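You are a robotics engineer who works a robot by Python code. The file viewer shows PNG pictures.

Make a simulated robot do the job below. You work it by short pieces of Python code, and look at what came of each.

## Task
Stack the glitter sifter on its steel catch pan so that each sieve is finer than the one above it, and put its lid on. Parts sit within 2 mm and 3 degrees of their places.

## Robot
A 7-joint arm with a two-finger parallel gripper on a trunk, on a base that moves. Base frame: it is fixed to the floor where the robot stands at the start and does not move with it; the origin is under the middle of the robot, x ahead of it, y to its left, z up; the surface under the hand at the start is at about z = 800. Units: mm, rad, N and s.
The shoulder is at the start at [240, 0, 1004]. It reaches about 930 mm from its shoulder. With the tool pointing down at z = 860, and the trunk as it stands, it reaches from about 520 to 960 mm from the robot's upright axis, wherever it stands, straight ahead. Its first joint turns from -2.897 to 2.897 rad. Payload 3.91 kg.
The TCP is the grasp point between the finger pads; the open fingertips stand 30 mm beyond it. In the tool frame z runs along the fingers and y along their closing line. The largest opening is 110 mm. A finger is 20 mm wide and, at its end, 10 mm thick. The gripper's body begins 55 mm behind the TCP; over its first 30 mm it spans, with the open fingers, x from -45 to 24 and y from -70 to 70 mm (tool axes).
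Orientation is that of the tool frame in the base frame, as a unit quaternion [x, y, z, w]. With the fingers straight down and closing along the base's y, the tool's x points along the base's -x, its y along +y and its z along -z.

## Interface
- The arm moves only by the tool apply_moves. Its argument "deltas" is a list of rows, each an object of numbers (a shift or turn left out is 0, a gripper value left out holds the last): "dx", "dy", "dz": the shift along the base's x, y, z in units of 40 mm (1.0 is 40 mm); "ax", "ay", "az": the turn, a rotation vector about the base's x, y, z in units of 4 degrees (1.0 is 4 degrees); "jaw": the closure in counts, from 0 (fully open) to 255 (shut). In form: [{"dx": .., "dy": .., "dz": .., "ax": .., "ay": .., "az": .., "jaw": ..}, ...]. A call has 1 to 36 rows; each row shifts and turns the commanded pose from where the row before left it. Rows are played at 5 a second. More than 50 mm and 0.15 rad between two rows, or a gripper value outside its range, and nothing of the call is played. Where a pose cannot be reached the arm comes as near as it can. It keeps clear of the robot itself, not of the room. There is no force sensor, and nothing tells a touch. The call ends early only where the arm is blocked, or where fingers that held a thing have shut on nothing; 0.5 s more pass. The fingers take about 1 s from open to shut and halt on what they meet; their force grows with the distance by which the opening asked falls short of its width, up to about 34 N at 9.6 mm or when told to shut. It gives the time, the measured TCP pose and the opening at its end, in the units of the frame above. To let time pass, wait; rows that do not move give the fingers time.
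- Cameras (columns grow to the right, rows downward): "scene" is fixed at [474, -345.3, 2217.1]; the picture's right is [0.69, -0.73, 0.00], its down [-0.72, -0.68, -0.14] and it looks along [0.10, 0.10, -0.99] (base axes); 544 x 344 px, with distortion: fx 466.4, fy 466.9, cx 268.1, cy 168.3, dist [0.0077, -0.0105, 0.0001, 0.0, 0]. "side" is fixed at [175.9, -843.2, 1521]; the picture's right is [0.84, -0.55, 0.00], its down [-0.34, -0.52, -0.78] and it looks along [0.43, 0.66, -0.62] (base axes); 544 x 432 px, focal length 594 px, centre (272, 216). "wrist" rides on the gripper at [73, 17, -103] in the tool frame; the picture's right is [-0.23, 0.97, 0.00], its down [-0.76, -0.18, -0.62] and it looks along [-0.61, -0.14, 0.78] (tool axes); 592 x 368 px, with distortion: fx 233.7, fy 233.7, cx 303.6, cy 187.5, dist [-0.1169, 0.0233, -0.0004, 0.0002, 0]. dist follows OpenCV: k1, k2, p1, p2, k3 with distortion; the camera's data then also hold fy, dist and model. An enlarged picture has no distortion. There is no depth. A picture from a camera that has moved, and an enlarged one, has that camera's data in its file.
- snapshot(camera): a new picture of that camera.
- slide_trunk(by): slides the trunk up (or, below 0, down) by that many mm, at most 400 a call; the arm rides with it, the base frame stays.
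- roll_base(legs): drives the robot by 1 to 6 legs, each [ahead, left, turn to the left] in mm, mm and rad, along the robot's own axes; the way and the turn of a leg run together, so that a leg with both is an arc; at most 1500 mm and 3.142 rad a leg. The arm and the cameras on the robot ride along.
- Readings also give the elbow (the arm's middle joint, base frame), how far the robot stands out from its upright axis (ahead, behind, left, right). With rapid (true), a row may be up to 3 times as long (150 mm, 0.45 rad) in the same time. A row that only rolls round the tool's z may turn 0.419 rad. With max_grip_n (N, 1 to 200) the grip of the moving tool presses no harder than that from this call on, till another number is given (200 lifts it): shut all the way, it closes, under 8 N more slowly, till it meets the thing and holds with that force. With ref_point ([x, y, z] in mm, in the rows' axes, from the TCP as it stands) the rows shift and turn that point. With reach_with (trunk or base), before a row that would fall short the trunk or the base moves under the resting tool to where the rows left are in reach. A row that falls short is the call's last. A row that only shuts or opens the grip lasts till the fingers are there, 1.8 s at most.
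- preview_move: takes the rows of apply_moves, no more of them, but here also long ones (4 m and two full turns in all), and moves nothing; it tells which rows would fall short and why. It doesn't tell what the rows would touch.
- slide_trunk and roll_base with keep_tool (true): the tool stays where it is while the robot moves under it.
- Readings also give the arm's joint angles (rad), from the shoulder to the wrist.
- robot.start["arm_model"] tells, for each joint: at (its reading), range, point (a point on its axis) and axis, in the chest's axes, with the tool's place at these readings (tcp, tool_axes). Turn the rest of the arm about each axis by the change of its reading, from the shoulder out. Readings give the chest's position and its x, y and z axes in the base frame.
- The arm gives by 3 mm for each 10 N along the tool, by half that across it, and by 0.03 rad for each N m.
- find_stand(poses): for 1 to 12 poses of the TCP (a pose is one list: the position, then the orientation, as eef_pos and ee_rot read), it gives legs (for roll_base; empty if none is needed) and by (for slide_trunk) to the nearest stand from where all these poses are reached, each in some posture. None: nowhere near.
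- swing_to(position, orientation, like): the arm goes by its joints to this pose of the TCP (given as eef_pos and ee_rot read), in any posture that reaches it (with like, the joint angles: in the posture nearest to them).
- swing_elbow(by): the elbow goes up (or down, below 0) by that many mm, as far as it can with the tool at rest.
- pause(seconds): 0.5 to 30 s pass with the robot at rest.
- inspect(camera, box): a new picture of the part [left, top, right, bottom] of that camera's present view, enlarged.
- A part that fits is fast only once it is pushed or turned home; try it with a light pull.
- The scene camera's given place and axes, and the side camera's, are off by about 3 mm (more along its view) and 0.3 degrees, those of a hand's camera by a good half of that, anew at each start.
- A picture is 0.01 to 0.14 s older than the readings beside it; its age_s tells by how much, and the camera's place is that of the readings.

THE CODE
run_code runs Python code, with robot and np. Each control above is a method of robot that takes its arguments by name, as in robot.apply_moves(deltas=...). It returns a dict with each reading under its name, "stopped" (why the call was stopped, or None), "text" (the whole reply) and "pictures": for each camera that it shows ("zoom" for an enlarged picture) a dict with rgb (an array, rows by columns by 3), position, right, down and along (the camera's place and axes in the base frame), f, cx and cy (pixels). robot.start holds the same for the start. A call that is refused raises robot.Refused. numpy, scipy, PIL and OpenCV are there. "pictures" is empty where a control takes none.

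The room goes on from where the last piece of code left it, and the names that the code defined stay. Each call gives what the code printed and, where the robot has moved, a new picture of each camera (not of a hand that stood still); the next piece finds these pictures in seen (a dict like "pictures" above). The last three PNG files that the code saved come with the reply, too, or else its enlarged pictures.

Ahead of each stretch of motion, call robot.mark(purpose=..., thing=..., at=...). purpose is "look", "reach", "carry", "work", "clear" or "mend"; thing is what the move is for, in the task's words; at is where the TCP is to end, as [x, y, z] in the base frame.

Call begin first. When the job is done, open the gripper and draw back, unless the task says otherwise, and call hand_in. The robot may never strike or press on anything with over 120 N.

Request:
begin()

```text
The code runs in /workdir/runs/start0.
time: 0.0
eef_pos: [530.2, -164.5, 1091.7]
ee_rot: [0.0, 1.0, 0.0, 0.0]
gripper_width: 110.0
joint angles: [-0.62, 1.936, 0.937, 2.019, 0.93, 1.92, 1.504]
elbow: [520.8, 168.7, 1152.3]
trunk travel left (down, up): [-519.0, 163.0]
robot x, y, heading: [-1.1, 1.7, 0.002]
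stands out: [607.0, 340.0, 340.0, 340.0]
chest position: [140.1, -0.1, 1003.2]
chest axes: [[1.0, 0.0, 0.0], [0.0, 1.0, 0.0], [0.0, 0.0, 1.0]]
at 0 s; pictures: scene, wrist, side
```

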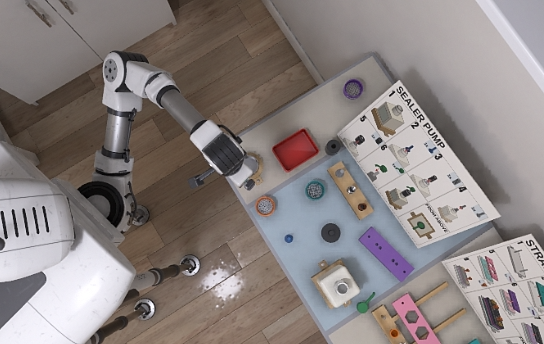

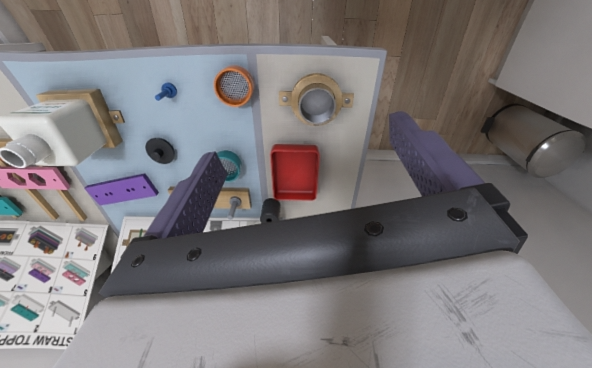

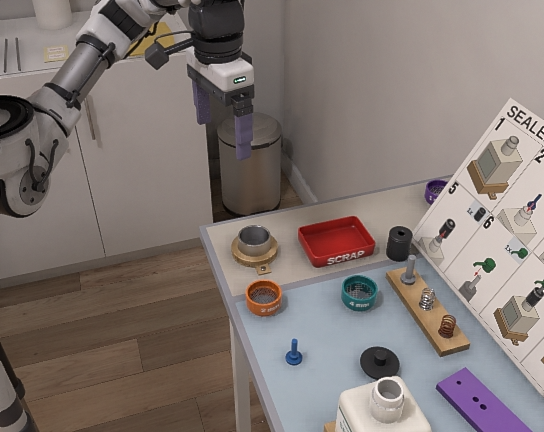

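```python
from PIL import Image
import cv2
print(robot.start.keys())
print(robot.start['text'])
print(robot.start['arm_model'])
def zoom(cam, box, name=None):
    r = robot.inspect(camera=cam, box=box)
    p = r['pictures']['zoom']
    if name: Image.fromarray(p['rgb']).save(name)
    return p
z1=zoom('side',[210,200,390,340],'a.png')
z2=zoom('scene',[220,50,400,250],'b.png')
z3=zoom('wrist',[190,45,370,145],'c.png')
for z in (z1,z2,z3): print({k:(v if k!='rgb' else v.shape) for k,v in z.items()})
```

```text
dict_keys(['stopped', 'text', 'time', 'eef_pos', 'ee_rot', 'gripper_width', 'joint angles', 'elbow', 'trunk travel left (down, up)', 'robot x, y, heading', 'stands out', 'chest position', 'chest axes', 'pictures', 'arm_model'])
time: 0.0
eef_pos: [530.2, -164.5, 1091.7]
ee_rot: [0.0, 1.0, 0.0, 0.0]
gripper_width: 110.0
joint angles: [-0.62, 1.936, 0.937, 2.019, 0.93, 1.92, 1.504]
elbow: [520.8, 168.7, 1152.3]
trunk travel left (down, up): [-519.0, 163.0]
robot x, y, heading: [-1.1, 1.7, 0.002]
stands out: [607.0, 340.0, 340.0, 340.0]
chest position: [140.1, -0.1, 1003.2]
chest axes: [[1.0, 0.0, 0.0], [0.0, 1.0, 0.0], [0.0, 0.0, 1.0]]
{'at': [-0.61942, 1.93557, 0.93794, 2.01917, 0.93096, 1.92073, 1.5043], 'range': [[-2.86234, 2.86234], [-1.15192, 2.16421], [-2.56563, 2.56563], [0.03491, 2.56563], [-2.86234, 2.86234], [-2.00713, 2.00713], [-3.00197, 3.00197]], 'point': [[100.0, 0.0, 100.0], [100.0, 0.0, 0.0], [182.2, 58.6, 38.5], [384.3, 167.7, 147.9], [405.8, 65.1, 207.3], [390.4, -164.3, 291.3], [390.4, -164.3, 221.3]], 'axis': [[0.0, 0.0, -1.0], [0.5805, -0.8143, 0.0], [0.7607, 0.5423, 0.3568], [0.5776, -0.3145, -0.7533], [-0.0627, -0.9372, 0.3432], [0.9978, -0.0667, 0.0002], [0.0002, -0.0005, -1.0]], 'slides': [False, False, False, False, False, False, False], 'tcp':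 [390.5, -164.4, 86.3], 'tool_axes': [[-1.0, 0.0003, -0.0002], [0.0003, 1.0, -0.0005], [0.0002, -0.0005, -1.0]]}
{'position': array([ 175.9, -843.2, 1521. ]), 'right': array([ 0.8378, -0.546 ,  0.    ]), 'down': array([-0.3404, -0.5223, -0.7819]), 'along': array([ 0.4269,  0.6551, -0.6234]), 'f': 1793.6, 'cx': 187.4, 'cy': 52.8, 'age_s': 0.092, 'rgb': (432, 544, 3)}
{'position': array([ 474. , -345.3, 2217.1]), 'right': array([ 0.688 , -0.7257,  0.    ]), 'down': array([-0.7186, -0.6813, -0.1394]), 'along': array([ 0.1011,  0.0959, -0.9902]), 'f': 807.3, 'cx': 199.4, 'cy': 204.3, 'age_s': 0.063, 'rgb': (346, 544, 3)}
{'position': array([ 458.9, -148.3, 1193. ]), 'right': array([ 2.281e-01,  9.737e-01, -5.000e-04]), 'down': array([ 0.7614, -0.1781,  0.6234]), 'along': array([ 0.6069, -0.1426, -0.7819]), 'f': 719.2, 'cx': 376.2, 'cy': 488.1, 'age_s': 0.033, 'rgb': (373, 592, 3)}
at 0 s; pictures: a.png, b.png, c.png
```

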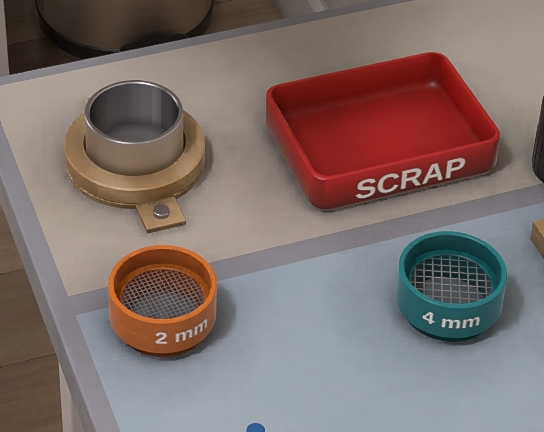

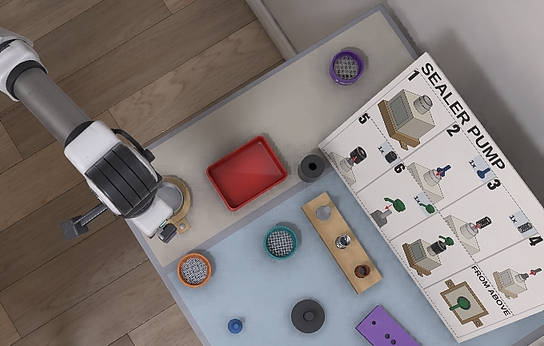

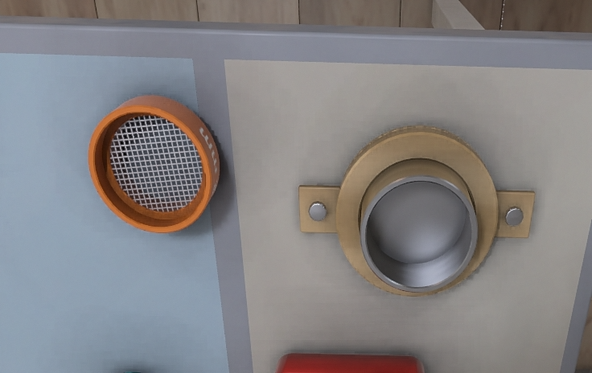

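```python
z1=zoom('side',[400,160,490,232],'a.png')
z2=zoom('scene',[310,60,400,117],'b.png')
z3=zoom('side',[270,320,410,420],'c.png')
```

```text
at 0 s; pictures: a.png, b.png, c.png
```

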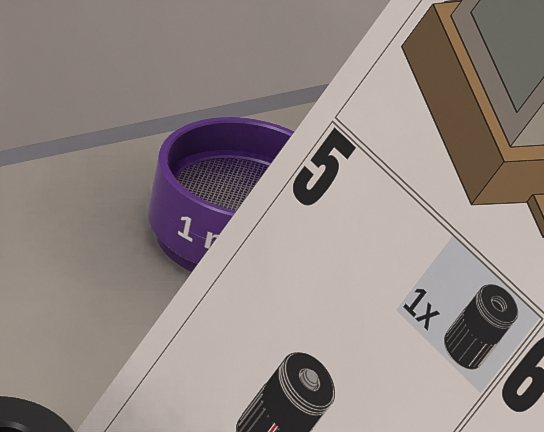

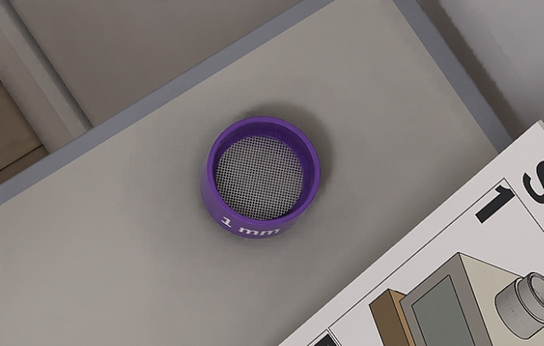

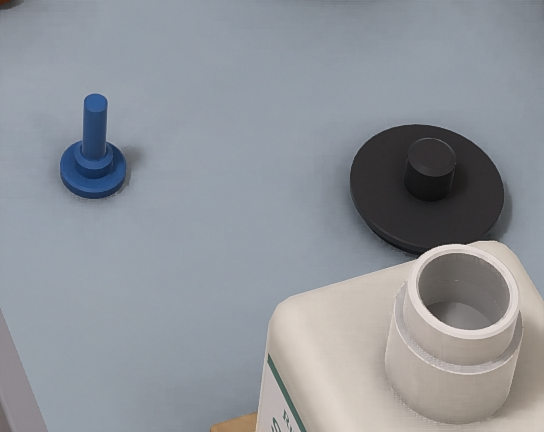

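```python
z1=zoom('scene',[240,160,400,260],'a.png')
z2=zoom('scene',[300,220,544,344],'b.png')
z3=zoom('wrist',[0,40,250,260],'c.png')
```

```text
at 0 s; pictures: a.png, b.png, c.png
```

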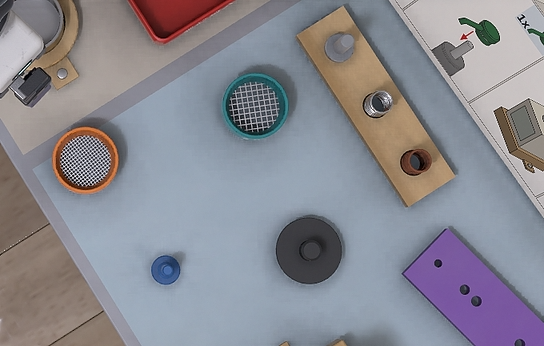

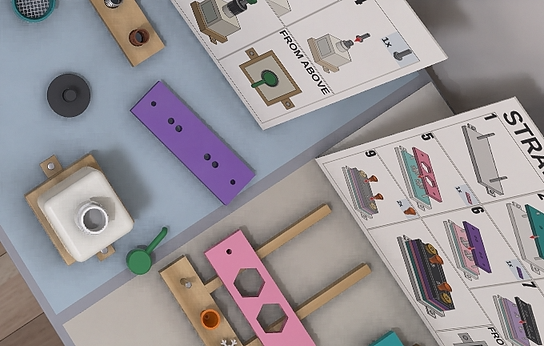

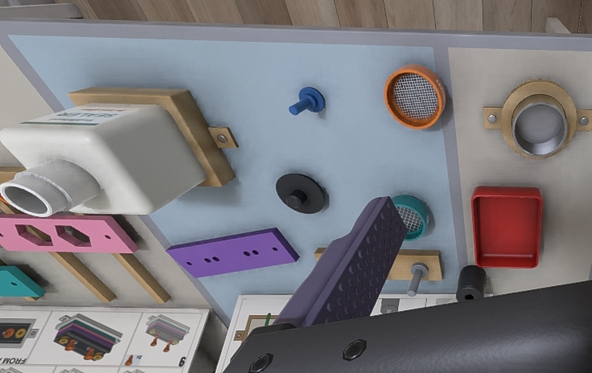

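```python
Z={}
def zc(cam,c,w,name):
    H={'side':432/544,'scene':344/544,'wrist':368/592}[cam]
    box=[c[0]-w/2,c[1]-w*H/2,c[0]+w/2,c[1]+w*H/2]
    box=[int(round(b)) for b in box]
    p=zoom(cam,box)
    Z[name]=p
    return p
def mont(ps,name,scale=1.0,cols=2):
    ims=[p['rgb'] if isinstance(p,dict) else p for p in ps]
    ims=[cv2.resize(i,None,fx=scale,fy=scale,interpolation=cv2.INTER_CUBIC) for i in ims]
    h=max(i.shape[0] for i in ims); w=max(i.shape[1] for i in ims)
    rows=(len(ims)+cols-1)//cols
    M=np.zeros((rows*h,cols*w,3),np.uint8)
    for k,i in enumerate(ims):
        M[(k//cols)*h:(k//cols)*h+i.shape[0],(k%cols)*w:(k%cols)*w+i.shape[1]]=i
    Image.fromarray(M).save(name)
zc('side',(255,248),80,'s_pan');zc('side',(264,298),80,'s_or');zc('side',(359,293),80,'s_te');zc('side',(380,362),80,'s_lid');zc('side',(438,192),80,'s_pu')
zc('scene',(250,168),70,'c_pan');zc('scene',(266,206),70,'c_or');zc('scene',(315,189),70,'c_te');zc('scene',(331,233),70,'c_lid');zc('scene',(353,89),70,'c_pu')
zc('wrist',(317,101),100,'w_pan');zc('wrist',(234,86),90,'w_or');zc('wrist',(160,151),90,'w_lid');zc('wrist',(228,165),90,'w_te')
mont([Z[k] for k in ['s_pan','s_or','s_te','s_lid']],'a.png')
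mont([Z[k] for k in ['c_pan','c_or','c_te','c_lid']],'b.png')
mont([Z[k] for k in ['w_pan','w_or','w_te','w_lid']],'c.png')
for k,z in Z.items(): print(k,z['f'],z['cx'],z['cy'],z['rgb'].shape)
```

```text
s_pan 4005.8 386.8 0.0 (432, 544, 3)
s_or 4005.8 326.0 -337.5 (432, 544, 3)
s_te 4005.8 -315.2 -303.8 (432, 544, 3)
s_lid 4005.8 -457.0 -769.5 (432, 544, 3)
s_pu 4005.8 -848.5 378.0 (432, 544, 3)
c_pan 3622.2 412.5 175.3 (346, 544, 3)
c_or 3626.4 288.5 -119.9 (346, 544, 3)
c_te 3626.4 -92.9 11.9 (346, 544, 3)
c_lid 3626.4 -216.8 -329.7 (346, 544, 3)
c_pu 3626.4 -387.8 788.5 (346, 544, 3)
w_pan 1317.5 216.8 688.2 (373, 592, 3)
w_or 1367.8 727.3 809.0 (373, 592, 3)
w_lid 1314.6 1158.7 408.6 (373, 592, 3)
w_te 1462.1 783.7 332.3 (373, 592, 3)
at 0 s; pictures: a.png, b.png, c.png
```

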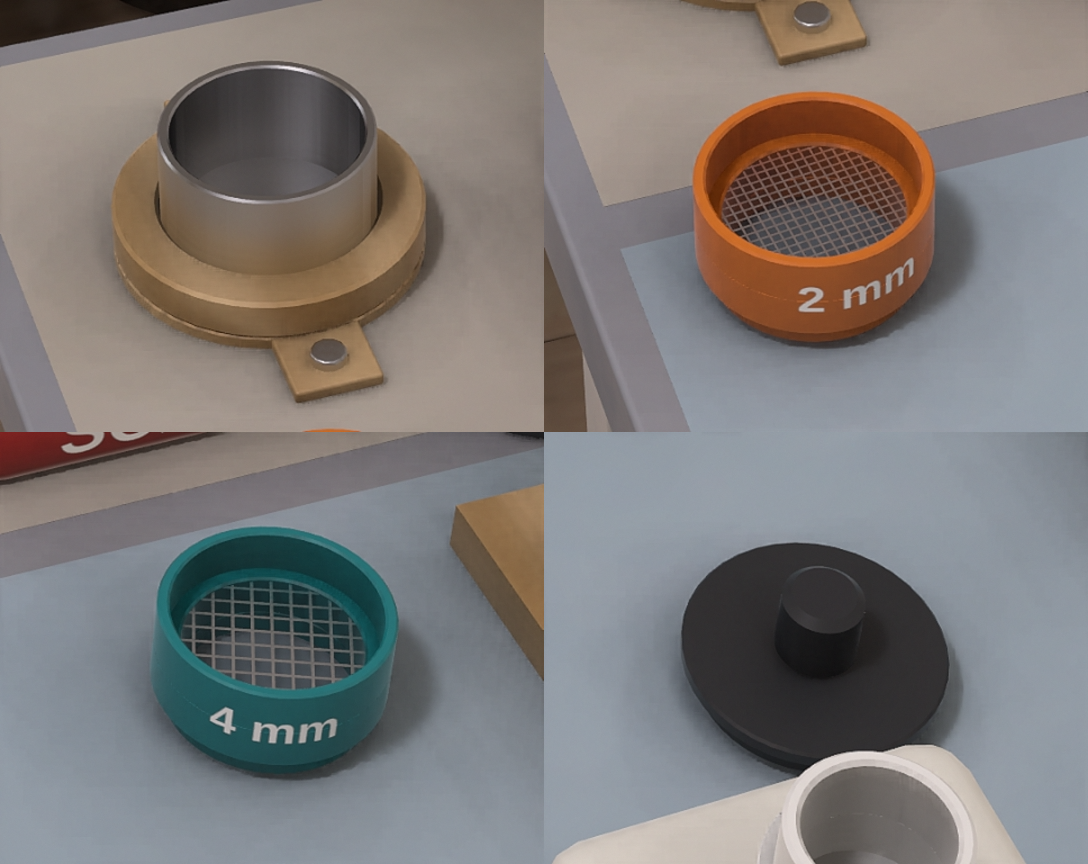

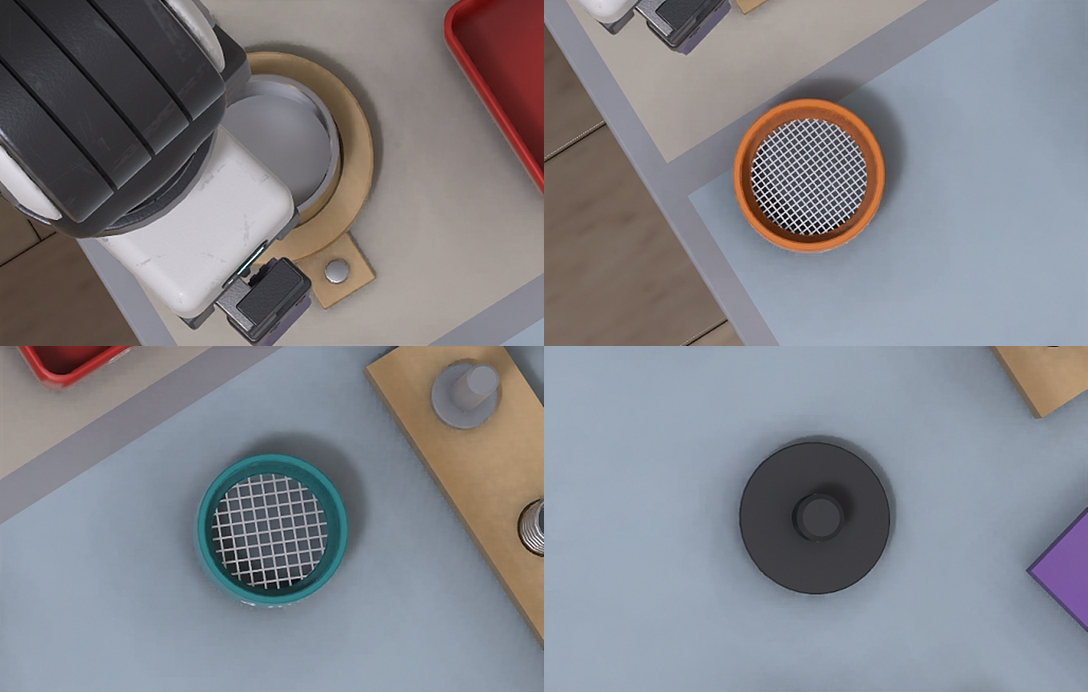

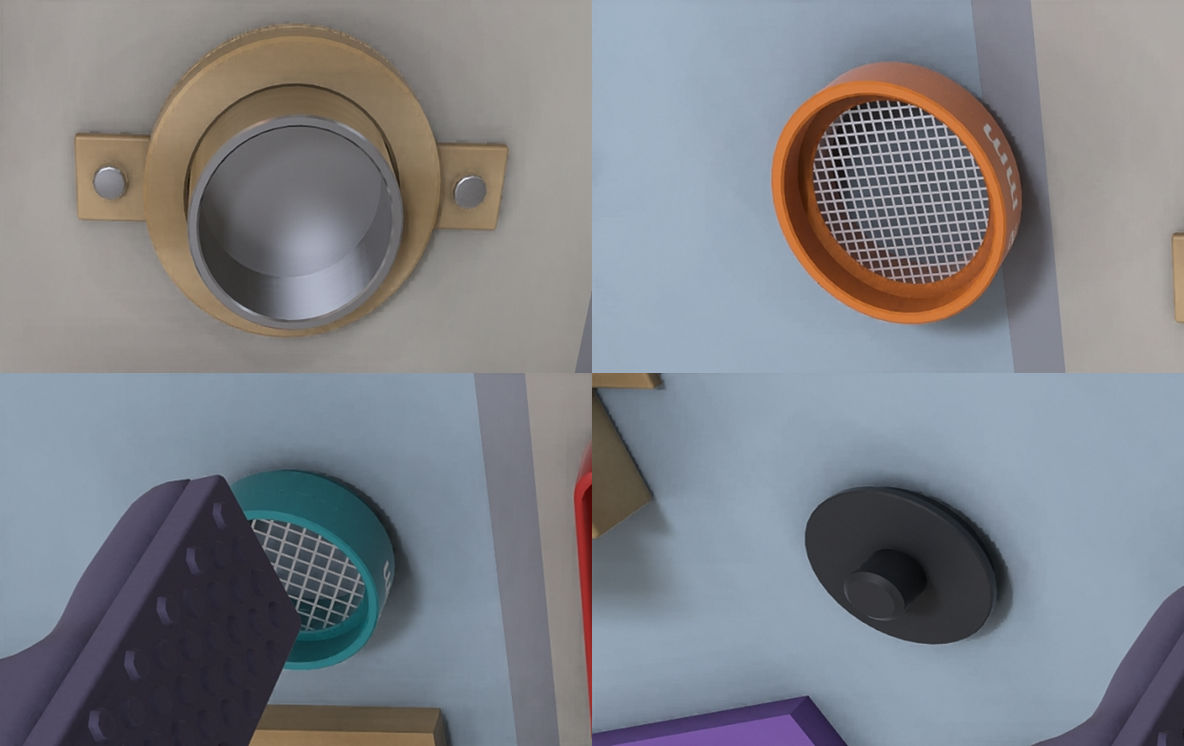

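```python
from scipy.optimize import least_squares
from scipy.ndimage import map_coordinates, gaussian_filter
from scipy.spatial.transform import Rotation as Rot
def proj(p,X):
    X=np.atleast_2d(X)-np.array(p['position'])
    z=X@np.array(p['along'])
    return np.stack([p['cx']+p['f']*(X@np.array(p['right']))/z, p['cy']+p['f']*(X@np.array(p['down']))/z],1)
def ray(p,uv):
    uv=np.atleast_2d(uv).astype(float)
    d=np.array(p['along'])+((uv[:,:1]-p['cx'])/p['f'])*np.array(p['right'])+((uv[:,1:]-p['cy'])/p['f'])*np.array(p['down'])
    return d/np.linalg.norm(d,axis=1,keepdims=True)
def onz(p,uv,z):
    d=ray(p,uv);o=np.array(p['position'])
    return o+d*((z-o[2])/d[:,2:3])
def tri(obs):
    A=np.zeros((3,3));b=np.zeros(3)
    for p,uv in obs:
        d=ray(p,uv)[0];M=np.eye(3)-np.outer(d,d);A+=M;b+=M@np.array(p['position'])
    X=np.linalg.solve(A,b)
    res=[np.linalg.norm(np.cross(X-np.array(p['position']),ray(p,uv)[0])) for p,uv in obs]
    return X.round(1),np.round(res,1)
np.set_printoptions(suppress=True,precision=3,linewidth=150)
print('pan',tri([(Z['s_pan'],(268,131)),(Z['w_pan'],(296,222)),(Z['c_pan'],(266,148))]))
print('screw',tri([(Z['s_pan'],(328,350)),(Z['w_pan'],(109,184)),(Z['c_pan'],(337,271))]))
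print('tabcorner',tri([(Z['s_pan'],(296,396)),(Z['w_pan'],(75,135)),(Z['c_pan'],(328,309))]))
print('tabcorner2',tri([(Z['s_pan'],(384,376)),(Z['w_pan'],(80,219)),(Z['c_pan'],(376,277))]))
print('or',tri([(Z['s_or'],(814-544,180)),(Z['w_or'],(891-592,203)),(Z['c_or'],(809-544,175))]))
print('te',tri([(Z['s_te'],(277,615-432)),(Z['c_te'],(273,529-346))]))
print('lid',tri([(Z['s_lid'],(815-544,650-432)),(Z['c_lid'],(815-544,518-346)),(Z['w_lid'],(899-592,566-373))]))
print('knob',tri([(Z['s_lid'],(823-544,599-432)),(Z['c_lid'],(820-544,518-346)),(Z['w_lid'],(873-592,597-373))]))
mont([Z[k] for k in ['s_pu','c_pu']],'a.png')
```

```text
pan (array([ 583.4, -159.6,  841.5]), array([1.6, 4.1, 4.3]))
screw (array([ 570.6, -209.6,  809.6]), array([1.3, 3.3, 4. ]))
tabcorner (array([ 557.1, -216.2,  805.4]), array([1.6, 3.8, 4.7]))
tabcorner2 (array([ 579.8, -221.6,  804.9]), array([1.5, 3.6, 4.3]))
or (array([ 527.6, -278.3,  830.8]), array([2.2, 3.6, 4.5]))
te (array([ 662. , -357.5,  837. ]), array([1.4, 1.4]))
lid (array([ 605.3, -474.5,  810.3]), array([3. , 4.5, 3.2]))
knob (array([ 605.5, -474.3,  828.1]), array([2.7, 4.4, 2.8]))
at 0 s; pictures: a.png
```

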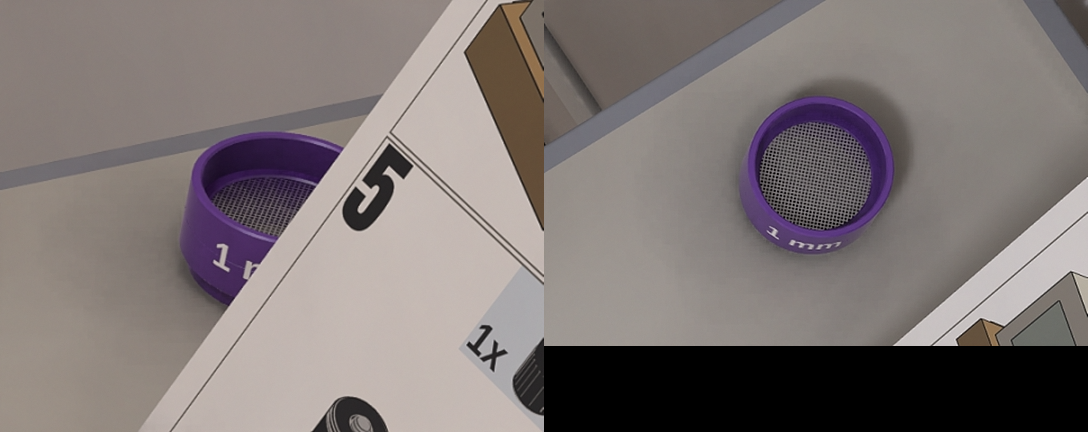

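```python
S0=robot.start['pictures']
for k,p in S0.items(): print(k,{a:(b if a!='rgb' else b.shape) for a,b in p.items()})
print('pu',tri([(Z['s_pu'],(280,186)),(Z['c_pu'],(821-544,166))]))
zc('side',(505,105),70,'s_btl');zc('side',(411,240),80,'s_bbl');zc('scene',(399,82),70,'c_btl');zc('scene',(337,138),70,'c_bbl')
mont([Z[k] for k in ['s_btl','s_bbl','c_btl','c_bbl']],'a.png')
z=zoom('scene',[330,40,544,260],'b.png')
z=zoom('side',[0,0,220,150],'c.png')
```

```text
scene {'position': array([ 474. , -345.3, 2217.1]), 'right': array([ 0.688, -0.726,  0.   ]), 'down': array([-0.719, -0.681, -0.139]), 'along': array([ 0.101,  0.096, -0.99 ]), 'f': 466.4, 'cx': 268.1, 'cy': 168.3, 'fy': 466.9, 'dist': array([ 0.008, -0.011,  0.   ,  0.   ,  0.   ]), 'model': 'radial', 'age_s': 0.063, 'rgb': (344, 544, 3)}
wrist {'position': array([ 458.9, -148.3, 1193. ]), 'right': array([ 0.228,  0.974, -0.001]), 'down': array([ 0.761, -0.178,  0.623]), 'along': array([ 0.607, -0.143, -0.782]), 'f': 233.7, 'cx': 303.6, 'cy': 187.5, 'fy': 233.7, 'dist': array([-0.117,  0.023, -0.   ,  0.   ,  0.   ]), 'model': 'radial', 'age_s': 0.033, 'rgb': (368, 592, 3)}
side {'position': array([ 175.9, -843.2, 1521. ]), 'right': array([ 0.838, -0.546,  0.   ]), 'down': array([-0.34 , -0.522, -0.782]), 'along': array([ 0.427,  0.655, -0.623]), 'f': 593.5, 'cx': 272.0, 'cy': 216.0, 'age_s': 0.092, 'rgb': (432, 544, 3)}
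pu (array([ 972.9, -229.3,  835.9]), array([2.9, 2.9]))
at 0 s; pictures: a.png, b.png, c.png
```

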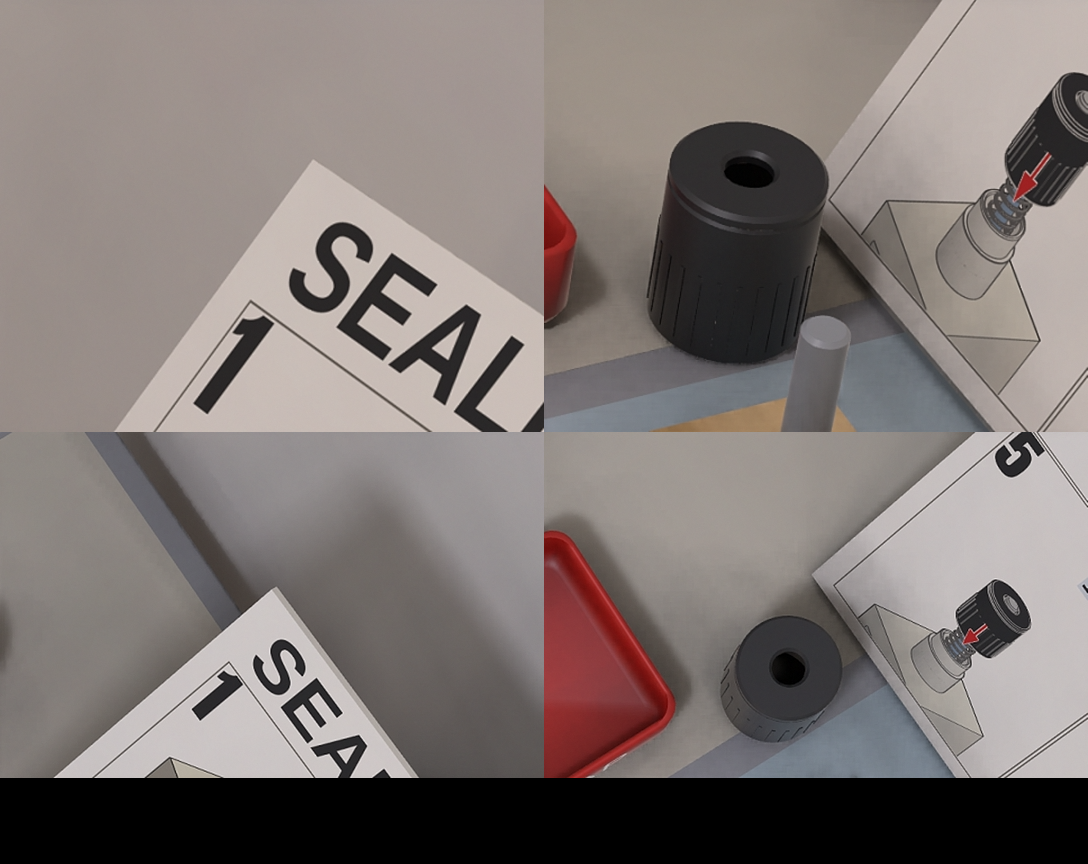

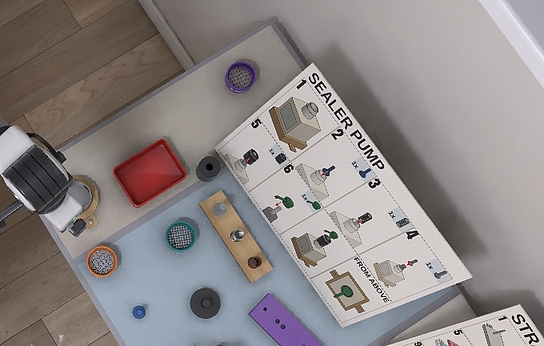

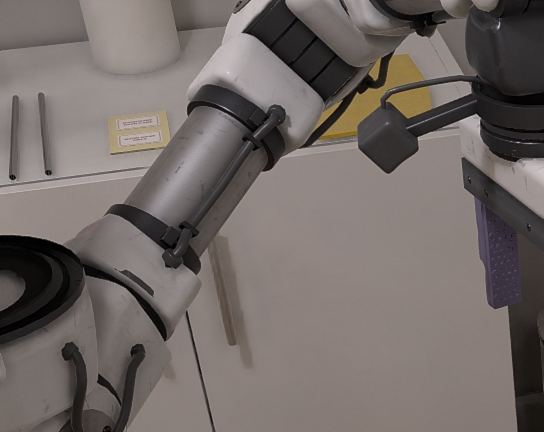

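```python
print('btl',tri([(Z['s_btl'],(313,160)),(Z['c_btl'],(274,589-432))]))
print('bbl',tri([(Z['s_bbl'],(831-544,200)),(Z['c_bbl'],(832-544,582-432))]))
sc=S0['scene']
print('table corners',onz(sc,[(376,52),(326,340),(240,200),(404,83),(490,218)],800))
print(onz(S0['side'],[(200,227),(276,430)],800))
print('wall base',onz(sc,[(262,0),(322,80)],0))
print('black cap',tri([(Z['s_bbl'],(749-544,172)),(Z['c_bbl'],(790-544,668-432))]))
print(robot.find_stand(poses=[[973,-229,845,0,1,0,0],[973,-229,910,0,1,0,0],[583,-160,870,0,1,0,0],[527,-278,845,0,1,0,0],[662,-357,845,0,1,0,0],[605,-474,845,0,1,0,0]])['text'])
def prev(rows):
    r=robot.preview_move(deltas=rows); print(r['text']); return r
prev([{'dx':(973-530)/40,'dy':(-229+164.5)/40,'dz':(920-1091.7)/40},{'dz':-75/40}])
```

```text
btl (array([ 986.2, -319.1, 1066.4]), array([2., 2.]))
bbl (array([ 840.5, -296.3,  816. ]), array([0.9, 0.9]))
table corners [[1125.795 -200.098  800.   ]
 [ 367.825 -678.654  800.   ]
 [ 489.32  -213.018  800.   ]
 [1110.046 -332.009  800.   ]
 [ 970.108 -799.266  800.   ]]
[[ 536.409  -38.824  800.   ]
 [ 422.629 -474.396  800.   ]]
wall base [[1302.927  483.226    0.   ]
 [1202.422  -20.906    0.   ]]
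black cap (array([ 793.6, -308.1,  856. ]), array([1.6, 1.6]))
legs: [[225.0, 75.0, 0.0]]
by: 0.0
would fall short: row 1, 2 (row 1: the arm is stretched; short by 65.0 mm and 0.0 rad; no clear posture reaches the last pose from here; it does with the base 200.0 mm ahead and 0.0 to the left; it does with the tool turned by [0.0, -0.524, 0.0] rad about the base axes; with reach_with the robot looks for a place from which the rows are in reach)
at 0 s; pictures: scene, wrist, side
```

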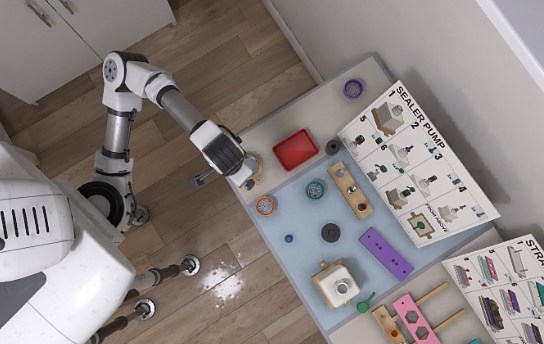

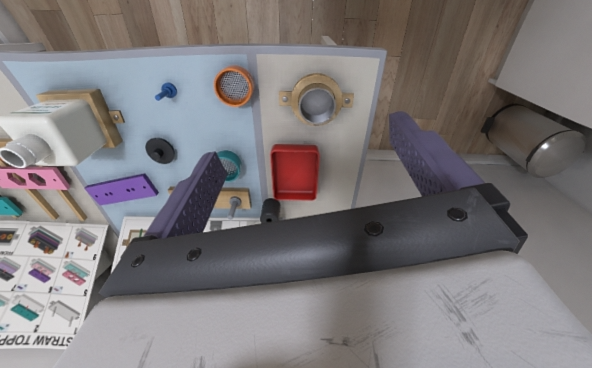

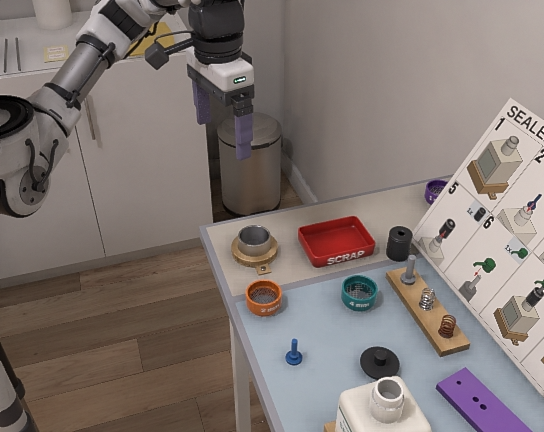

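```python
def circ(c,r,th,n=None):
    c=np.array(c,float)
    if n is None: e1=np.array([1.,0,0]);e2=np.array([0,1.,0])
    else:
        n=np.array(n,float);n/=np.linalg.norm(n);e1=np.array([1.,0,0])-n*n[0];e1/=np.linalg.norm(e1);e2=np.cross(n,e1)
    return c+r*(np.cos(th)[:,None]*e1+np.sin(th)[:,None]*e2)
def draw(p,circles,scale=2,pts=None):
    im=cv2.resize(p['rgb'],None,fx=scale,fy=scale,interpolation=cv2.INTER_CUBIC).copy()
    th=np.linspace(0,2*np.pi,72,endpoint=False)
    cols=[(255,255,0),(0,255,0),(255,0,255),(0,255,255),(255,0,0),(255,255,255)]
    for k,(c,r) in enumerate(circles):
        for u in proj(p,circ(c,r,th)):
            cv2.circle(im,(int(round((u[0]+.5)*scale-.5)),int(round((u[1]+.5)*scale-.5))),1,cols[k%6],-1)
    if pts is not None:
        for u in pts: cv2.circle(im,(int(round((u[0]+.5)*scale-.5)),int(round((u[1]+.5)*scale-.5))),1,(255,0,0),-1)
    return im
def edges(p,c,r,th,w=5,sig=1.0,minmag=4,n=None):
    img=gaussian_filter(p['rgb'].astype(float),(sig,sig,0))
    P=proj(p,circ(c,r,th,n));T=proj(p,circ(c,r,th+1e-3,n))-P
    N=np.stack([T[:,1],-T[:,0]],1);N/=np.linalg.norm(N,axis=1,keepdims=True)
    s=np.arange(-w,w+.01,.25);out=[]
    for a,nn in zip(P,N):
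        q=a+s[:,None]*nn
        if q.min()<1 or q[:,0].max()>img.shape[1]-2 or q[:,1].max()>img.shape[0]-2: continue
        v=np.stack([map_coordinates(img[...,k],[q[:,1],q[:,0]],order=1) for k in range(3)],1)
        g=np.linalg.norm(gaussian_filter(np.gradient(v,.25,axis=0),(2,0)),axis=1)
        i=g.argmax()
        if 0<i<len(s)-1 and g[i]>minmag: out.append(q[i])
    return np.array(out)
def fitz(p,c,r,th=None,ws=(6,3,2),fixr=False):
    if th is None: th=np.linspace(0,2*np.pi,120,endpoint=False)
    c=np.array(c,float)
    for w in ws:
        E=edges(p,c,r,th,w);X=onz(p,E,c[2])
        f=lambda v: np.linalg.norm(X[:,:2]-v[:2],axis=1)-(r if fixr else v[2])
        s=least_squares(f,[c[0],c[1],r],loss='soft_l1',f_scale=.15)
        c[:2]=s.x[:2]
        if not fixr: r=s.x[2]
    return c,r,np.median(np.abs(s.fun)),E
for k,uv,z,r in [('c_or',(265,175),832,29),('c_te',(273,183),832,29),('c_pu',(277,166),832,29),('c_lid',(271,172),811,29),('s_or',(270,180),832,29),('s_te',(277,183),832,29),('w_or',(299,203),832,29),('w_pan',(296,222),842,29),('s_pan',(268,131),842,29),('s_lid',(271,218),811,29),('w_lid',(307,193),811,29)]:
    c=onz(Z[k],uv,z)[0]
    c,r,e,E=fitz(Z[k],c,r);Z[k]['fit']=(c,r,E)
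    print(k,c,round(r,2),round(e,2),len(E))
c=Z['s_te']['fit'][0]
a=draw(Z['s_te'],[(c,29),(c-[0,0,24],29),(c-[0,0,33],24),(c,25)])
c=Z['s_pan']['fit'][0]
b=draw(Z['s_pan'],[(c,29),(c,25.5)])
mont([a],'a.png');mont([b],'b.png')
z=zoom('side',[130,0,330,170],'c.png');Z['s_grip0']=z
```

```text
c_or [ 526.716 -282.479  832.   ] 28.94 0.06 120
c_te [ 663.683 -358.026  832.   ] 28.82 0.09 116
c_pu [ 976.127 -230.765  832.   ] 28.83 0.07 119
c_lid [ 605.169 -478.607  811.   ] 29.07 0.03 120
s_or [ 529.396 -276.126  832.   ] 28.76 0.03 119
s_te [ 665.381 -351.992  832.   ] 28.76 0.03 118
w_or [ 527.581 -274.988  832.   ] 28.74 0.02 109
w_pan [ 583.081 -156.35   842.   ] 28.65 0.07 107
s_pan [ 585.098 -157.739  842.   ] 28.16 0.04 111
s_lid [ 606.996 -471.07   811.   ] 28.77 0.04 101
w_lid [ 604.256 -469.533  811.   ] 29.65 0.17 83
at 0 s; pictures: c.png
```

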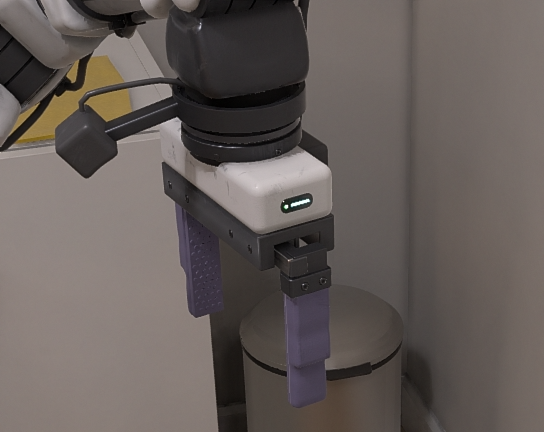

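```python
c=Z['s_te']['fit'][0]
a=draw(Z['s_te'],[(c,28.8),(c-[0,0,22],28.8),(c-[0,0,32],23.5),(c,25)])
c=Z['s_pan']['fit'][0]
b=draw(Z['s_pan'],[(c,28.2),(c,25.5)])
c=Z['w_pan']['fit'][0]
d=draw(Z['w_pan'],[(c,28.65),(c,25.5)])
mont([a],'d.png');mont([b],'e.png');mont([d],'f.png')
```

```text
at 0 s; pictures: none, as the robot has not moved
```

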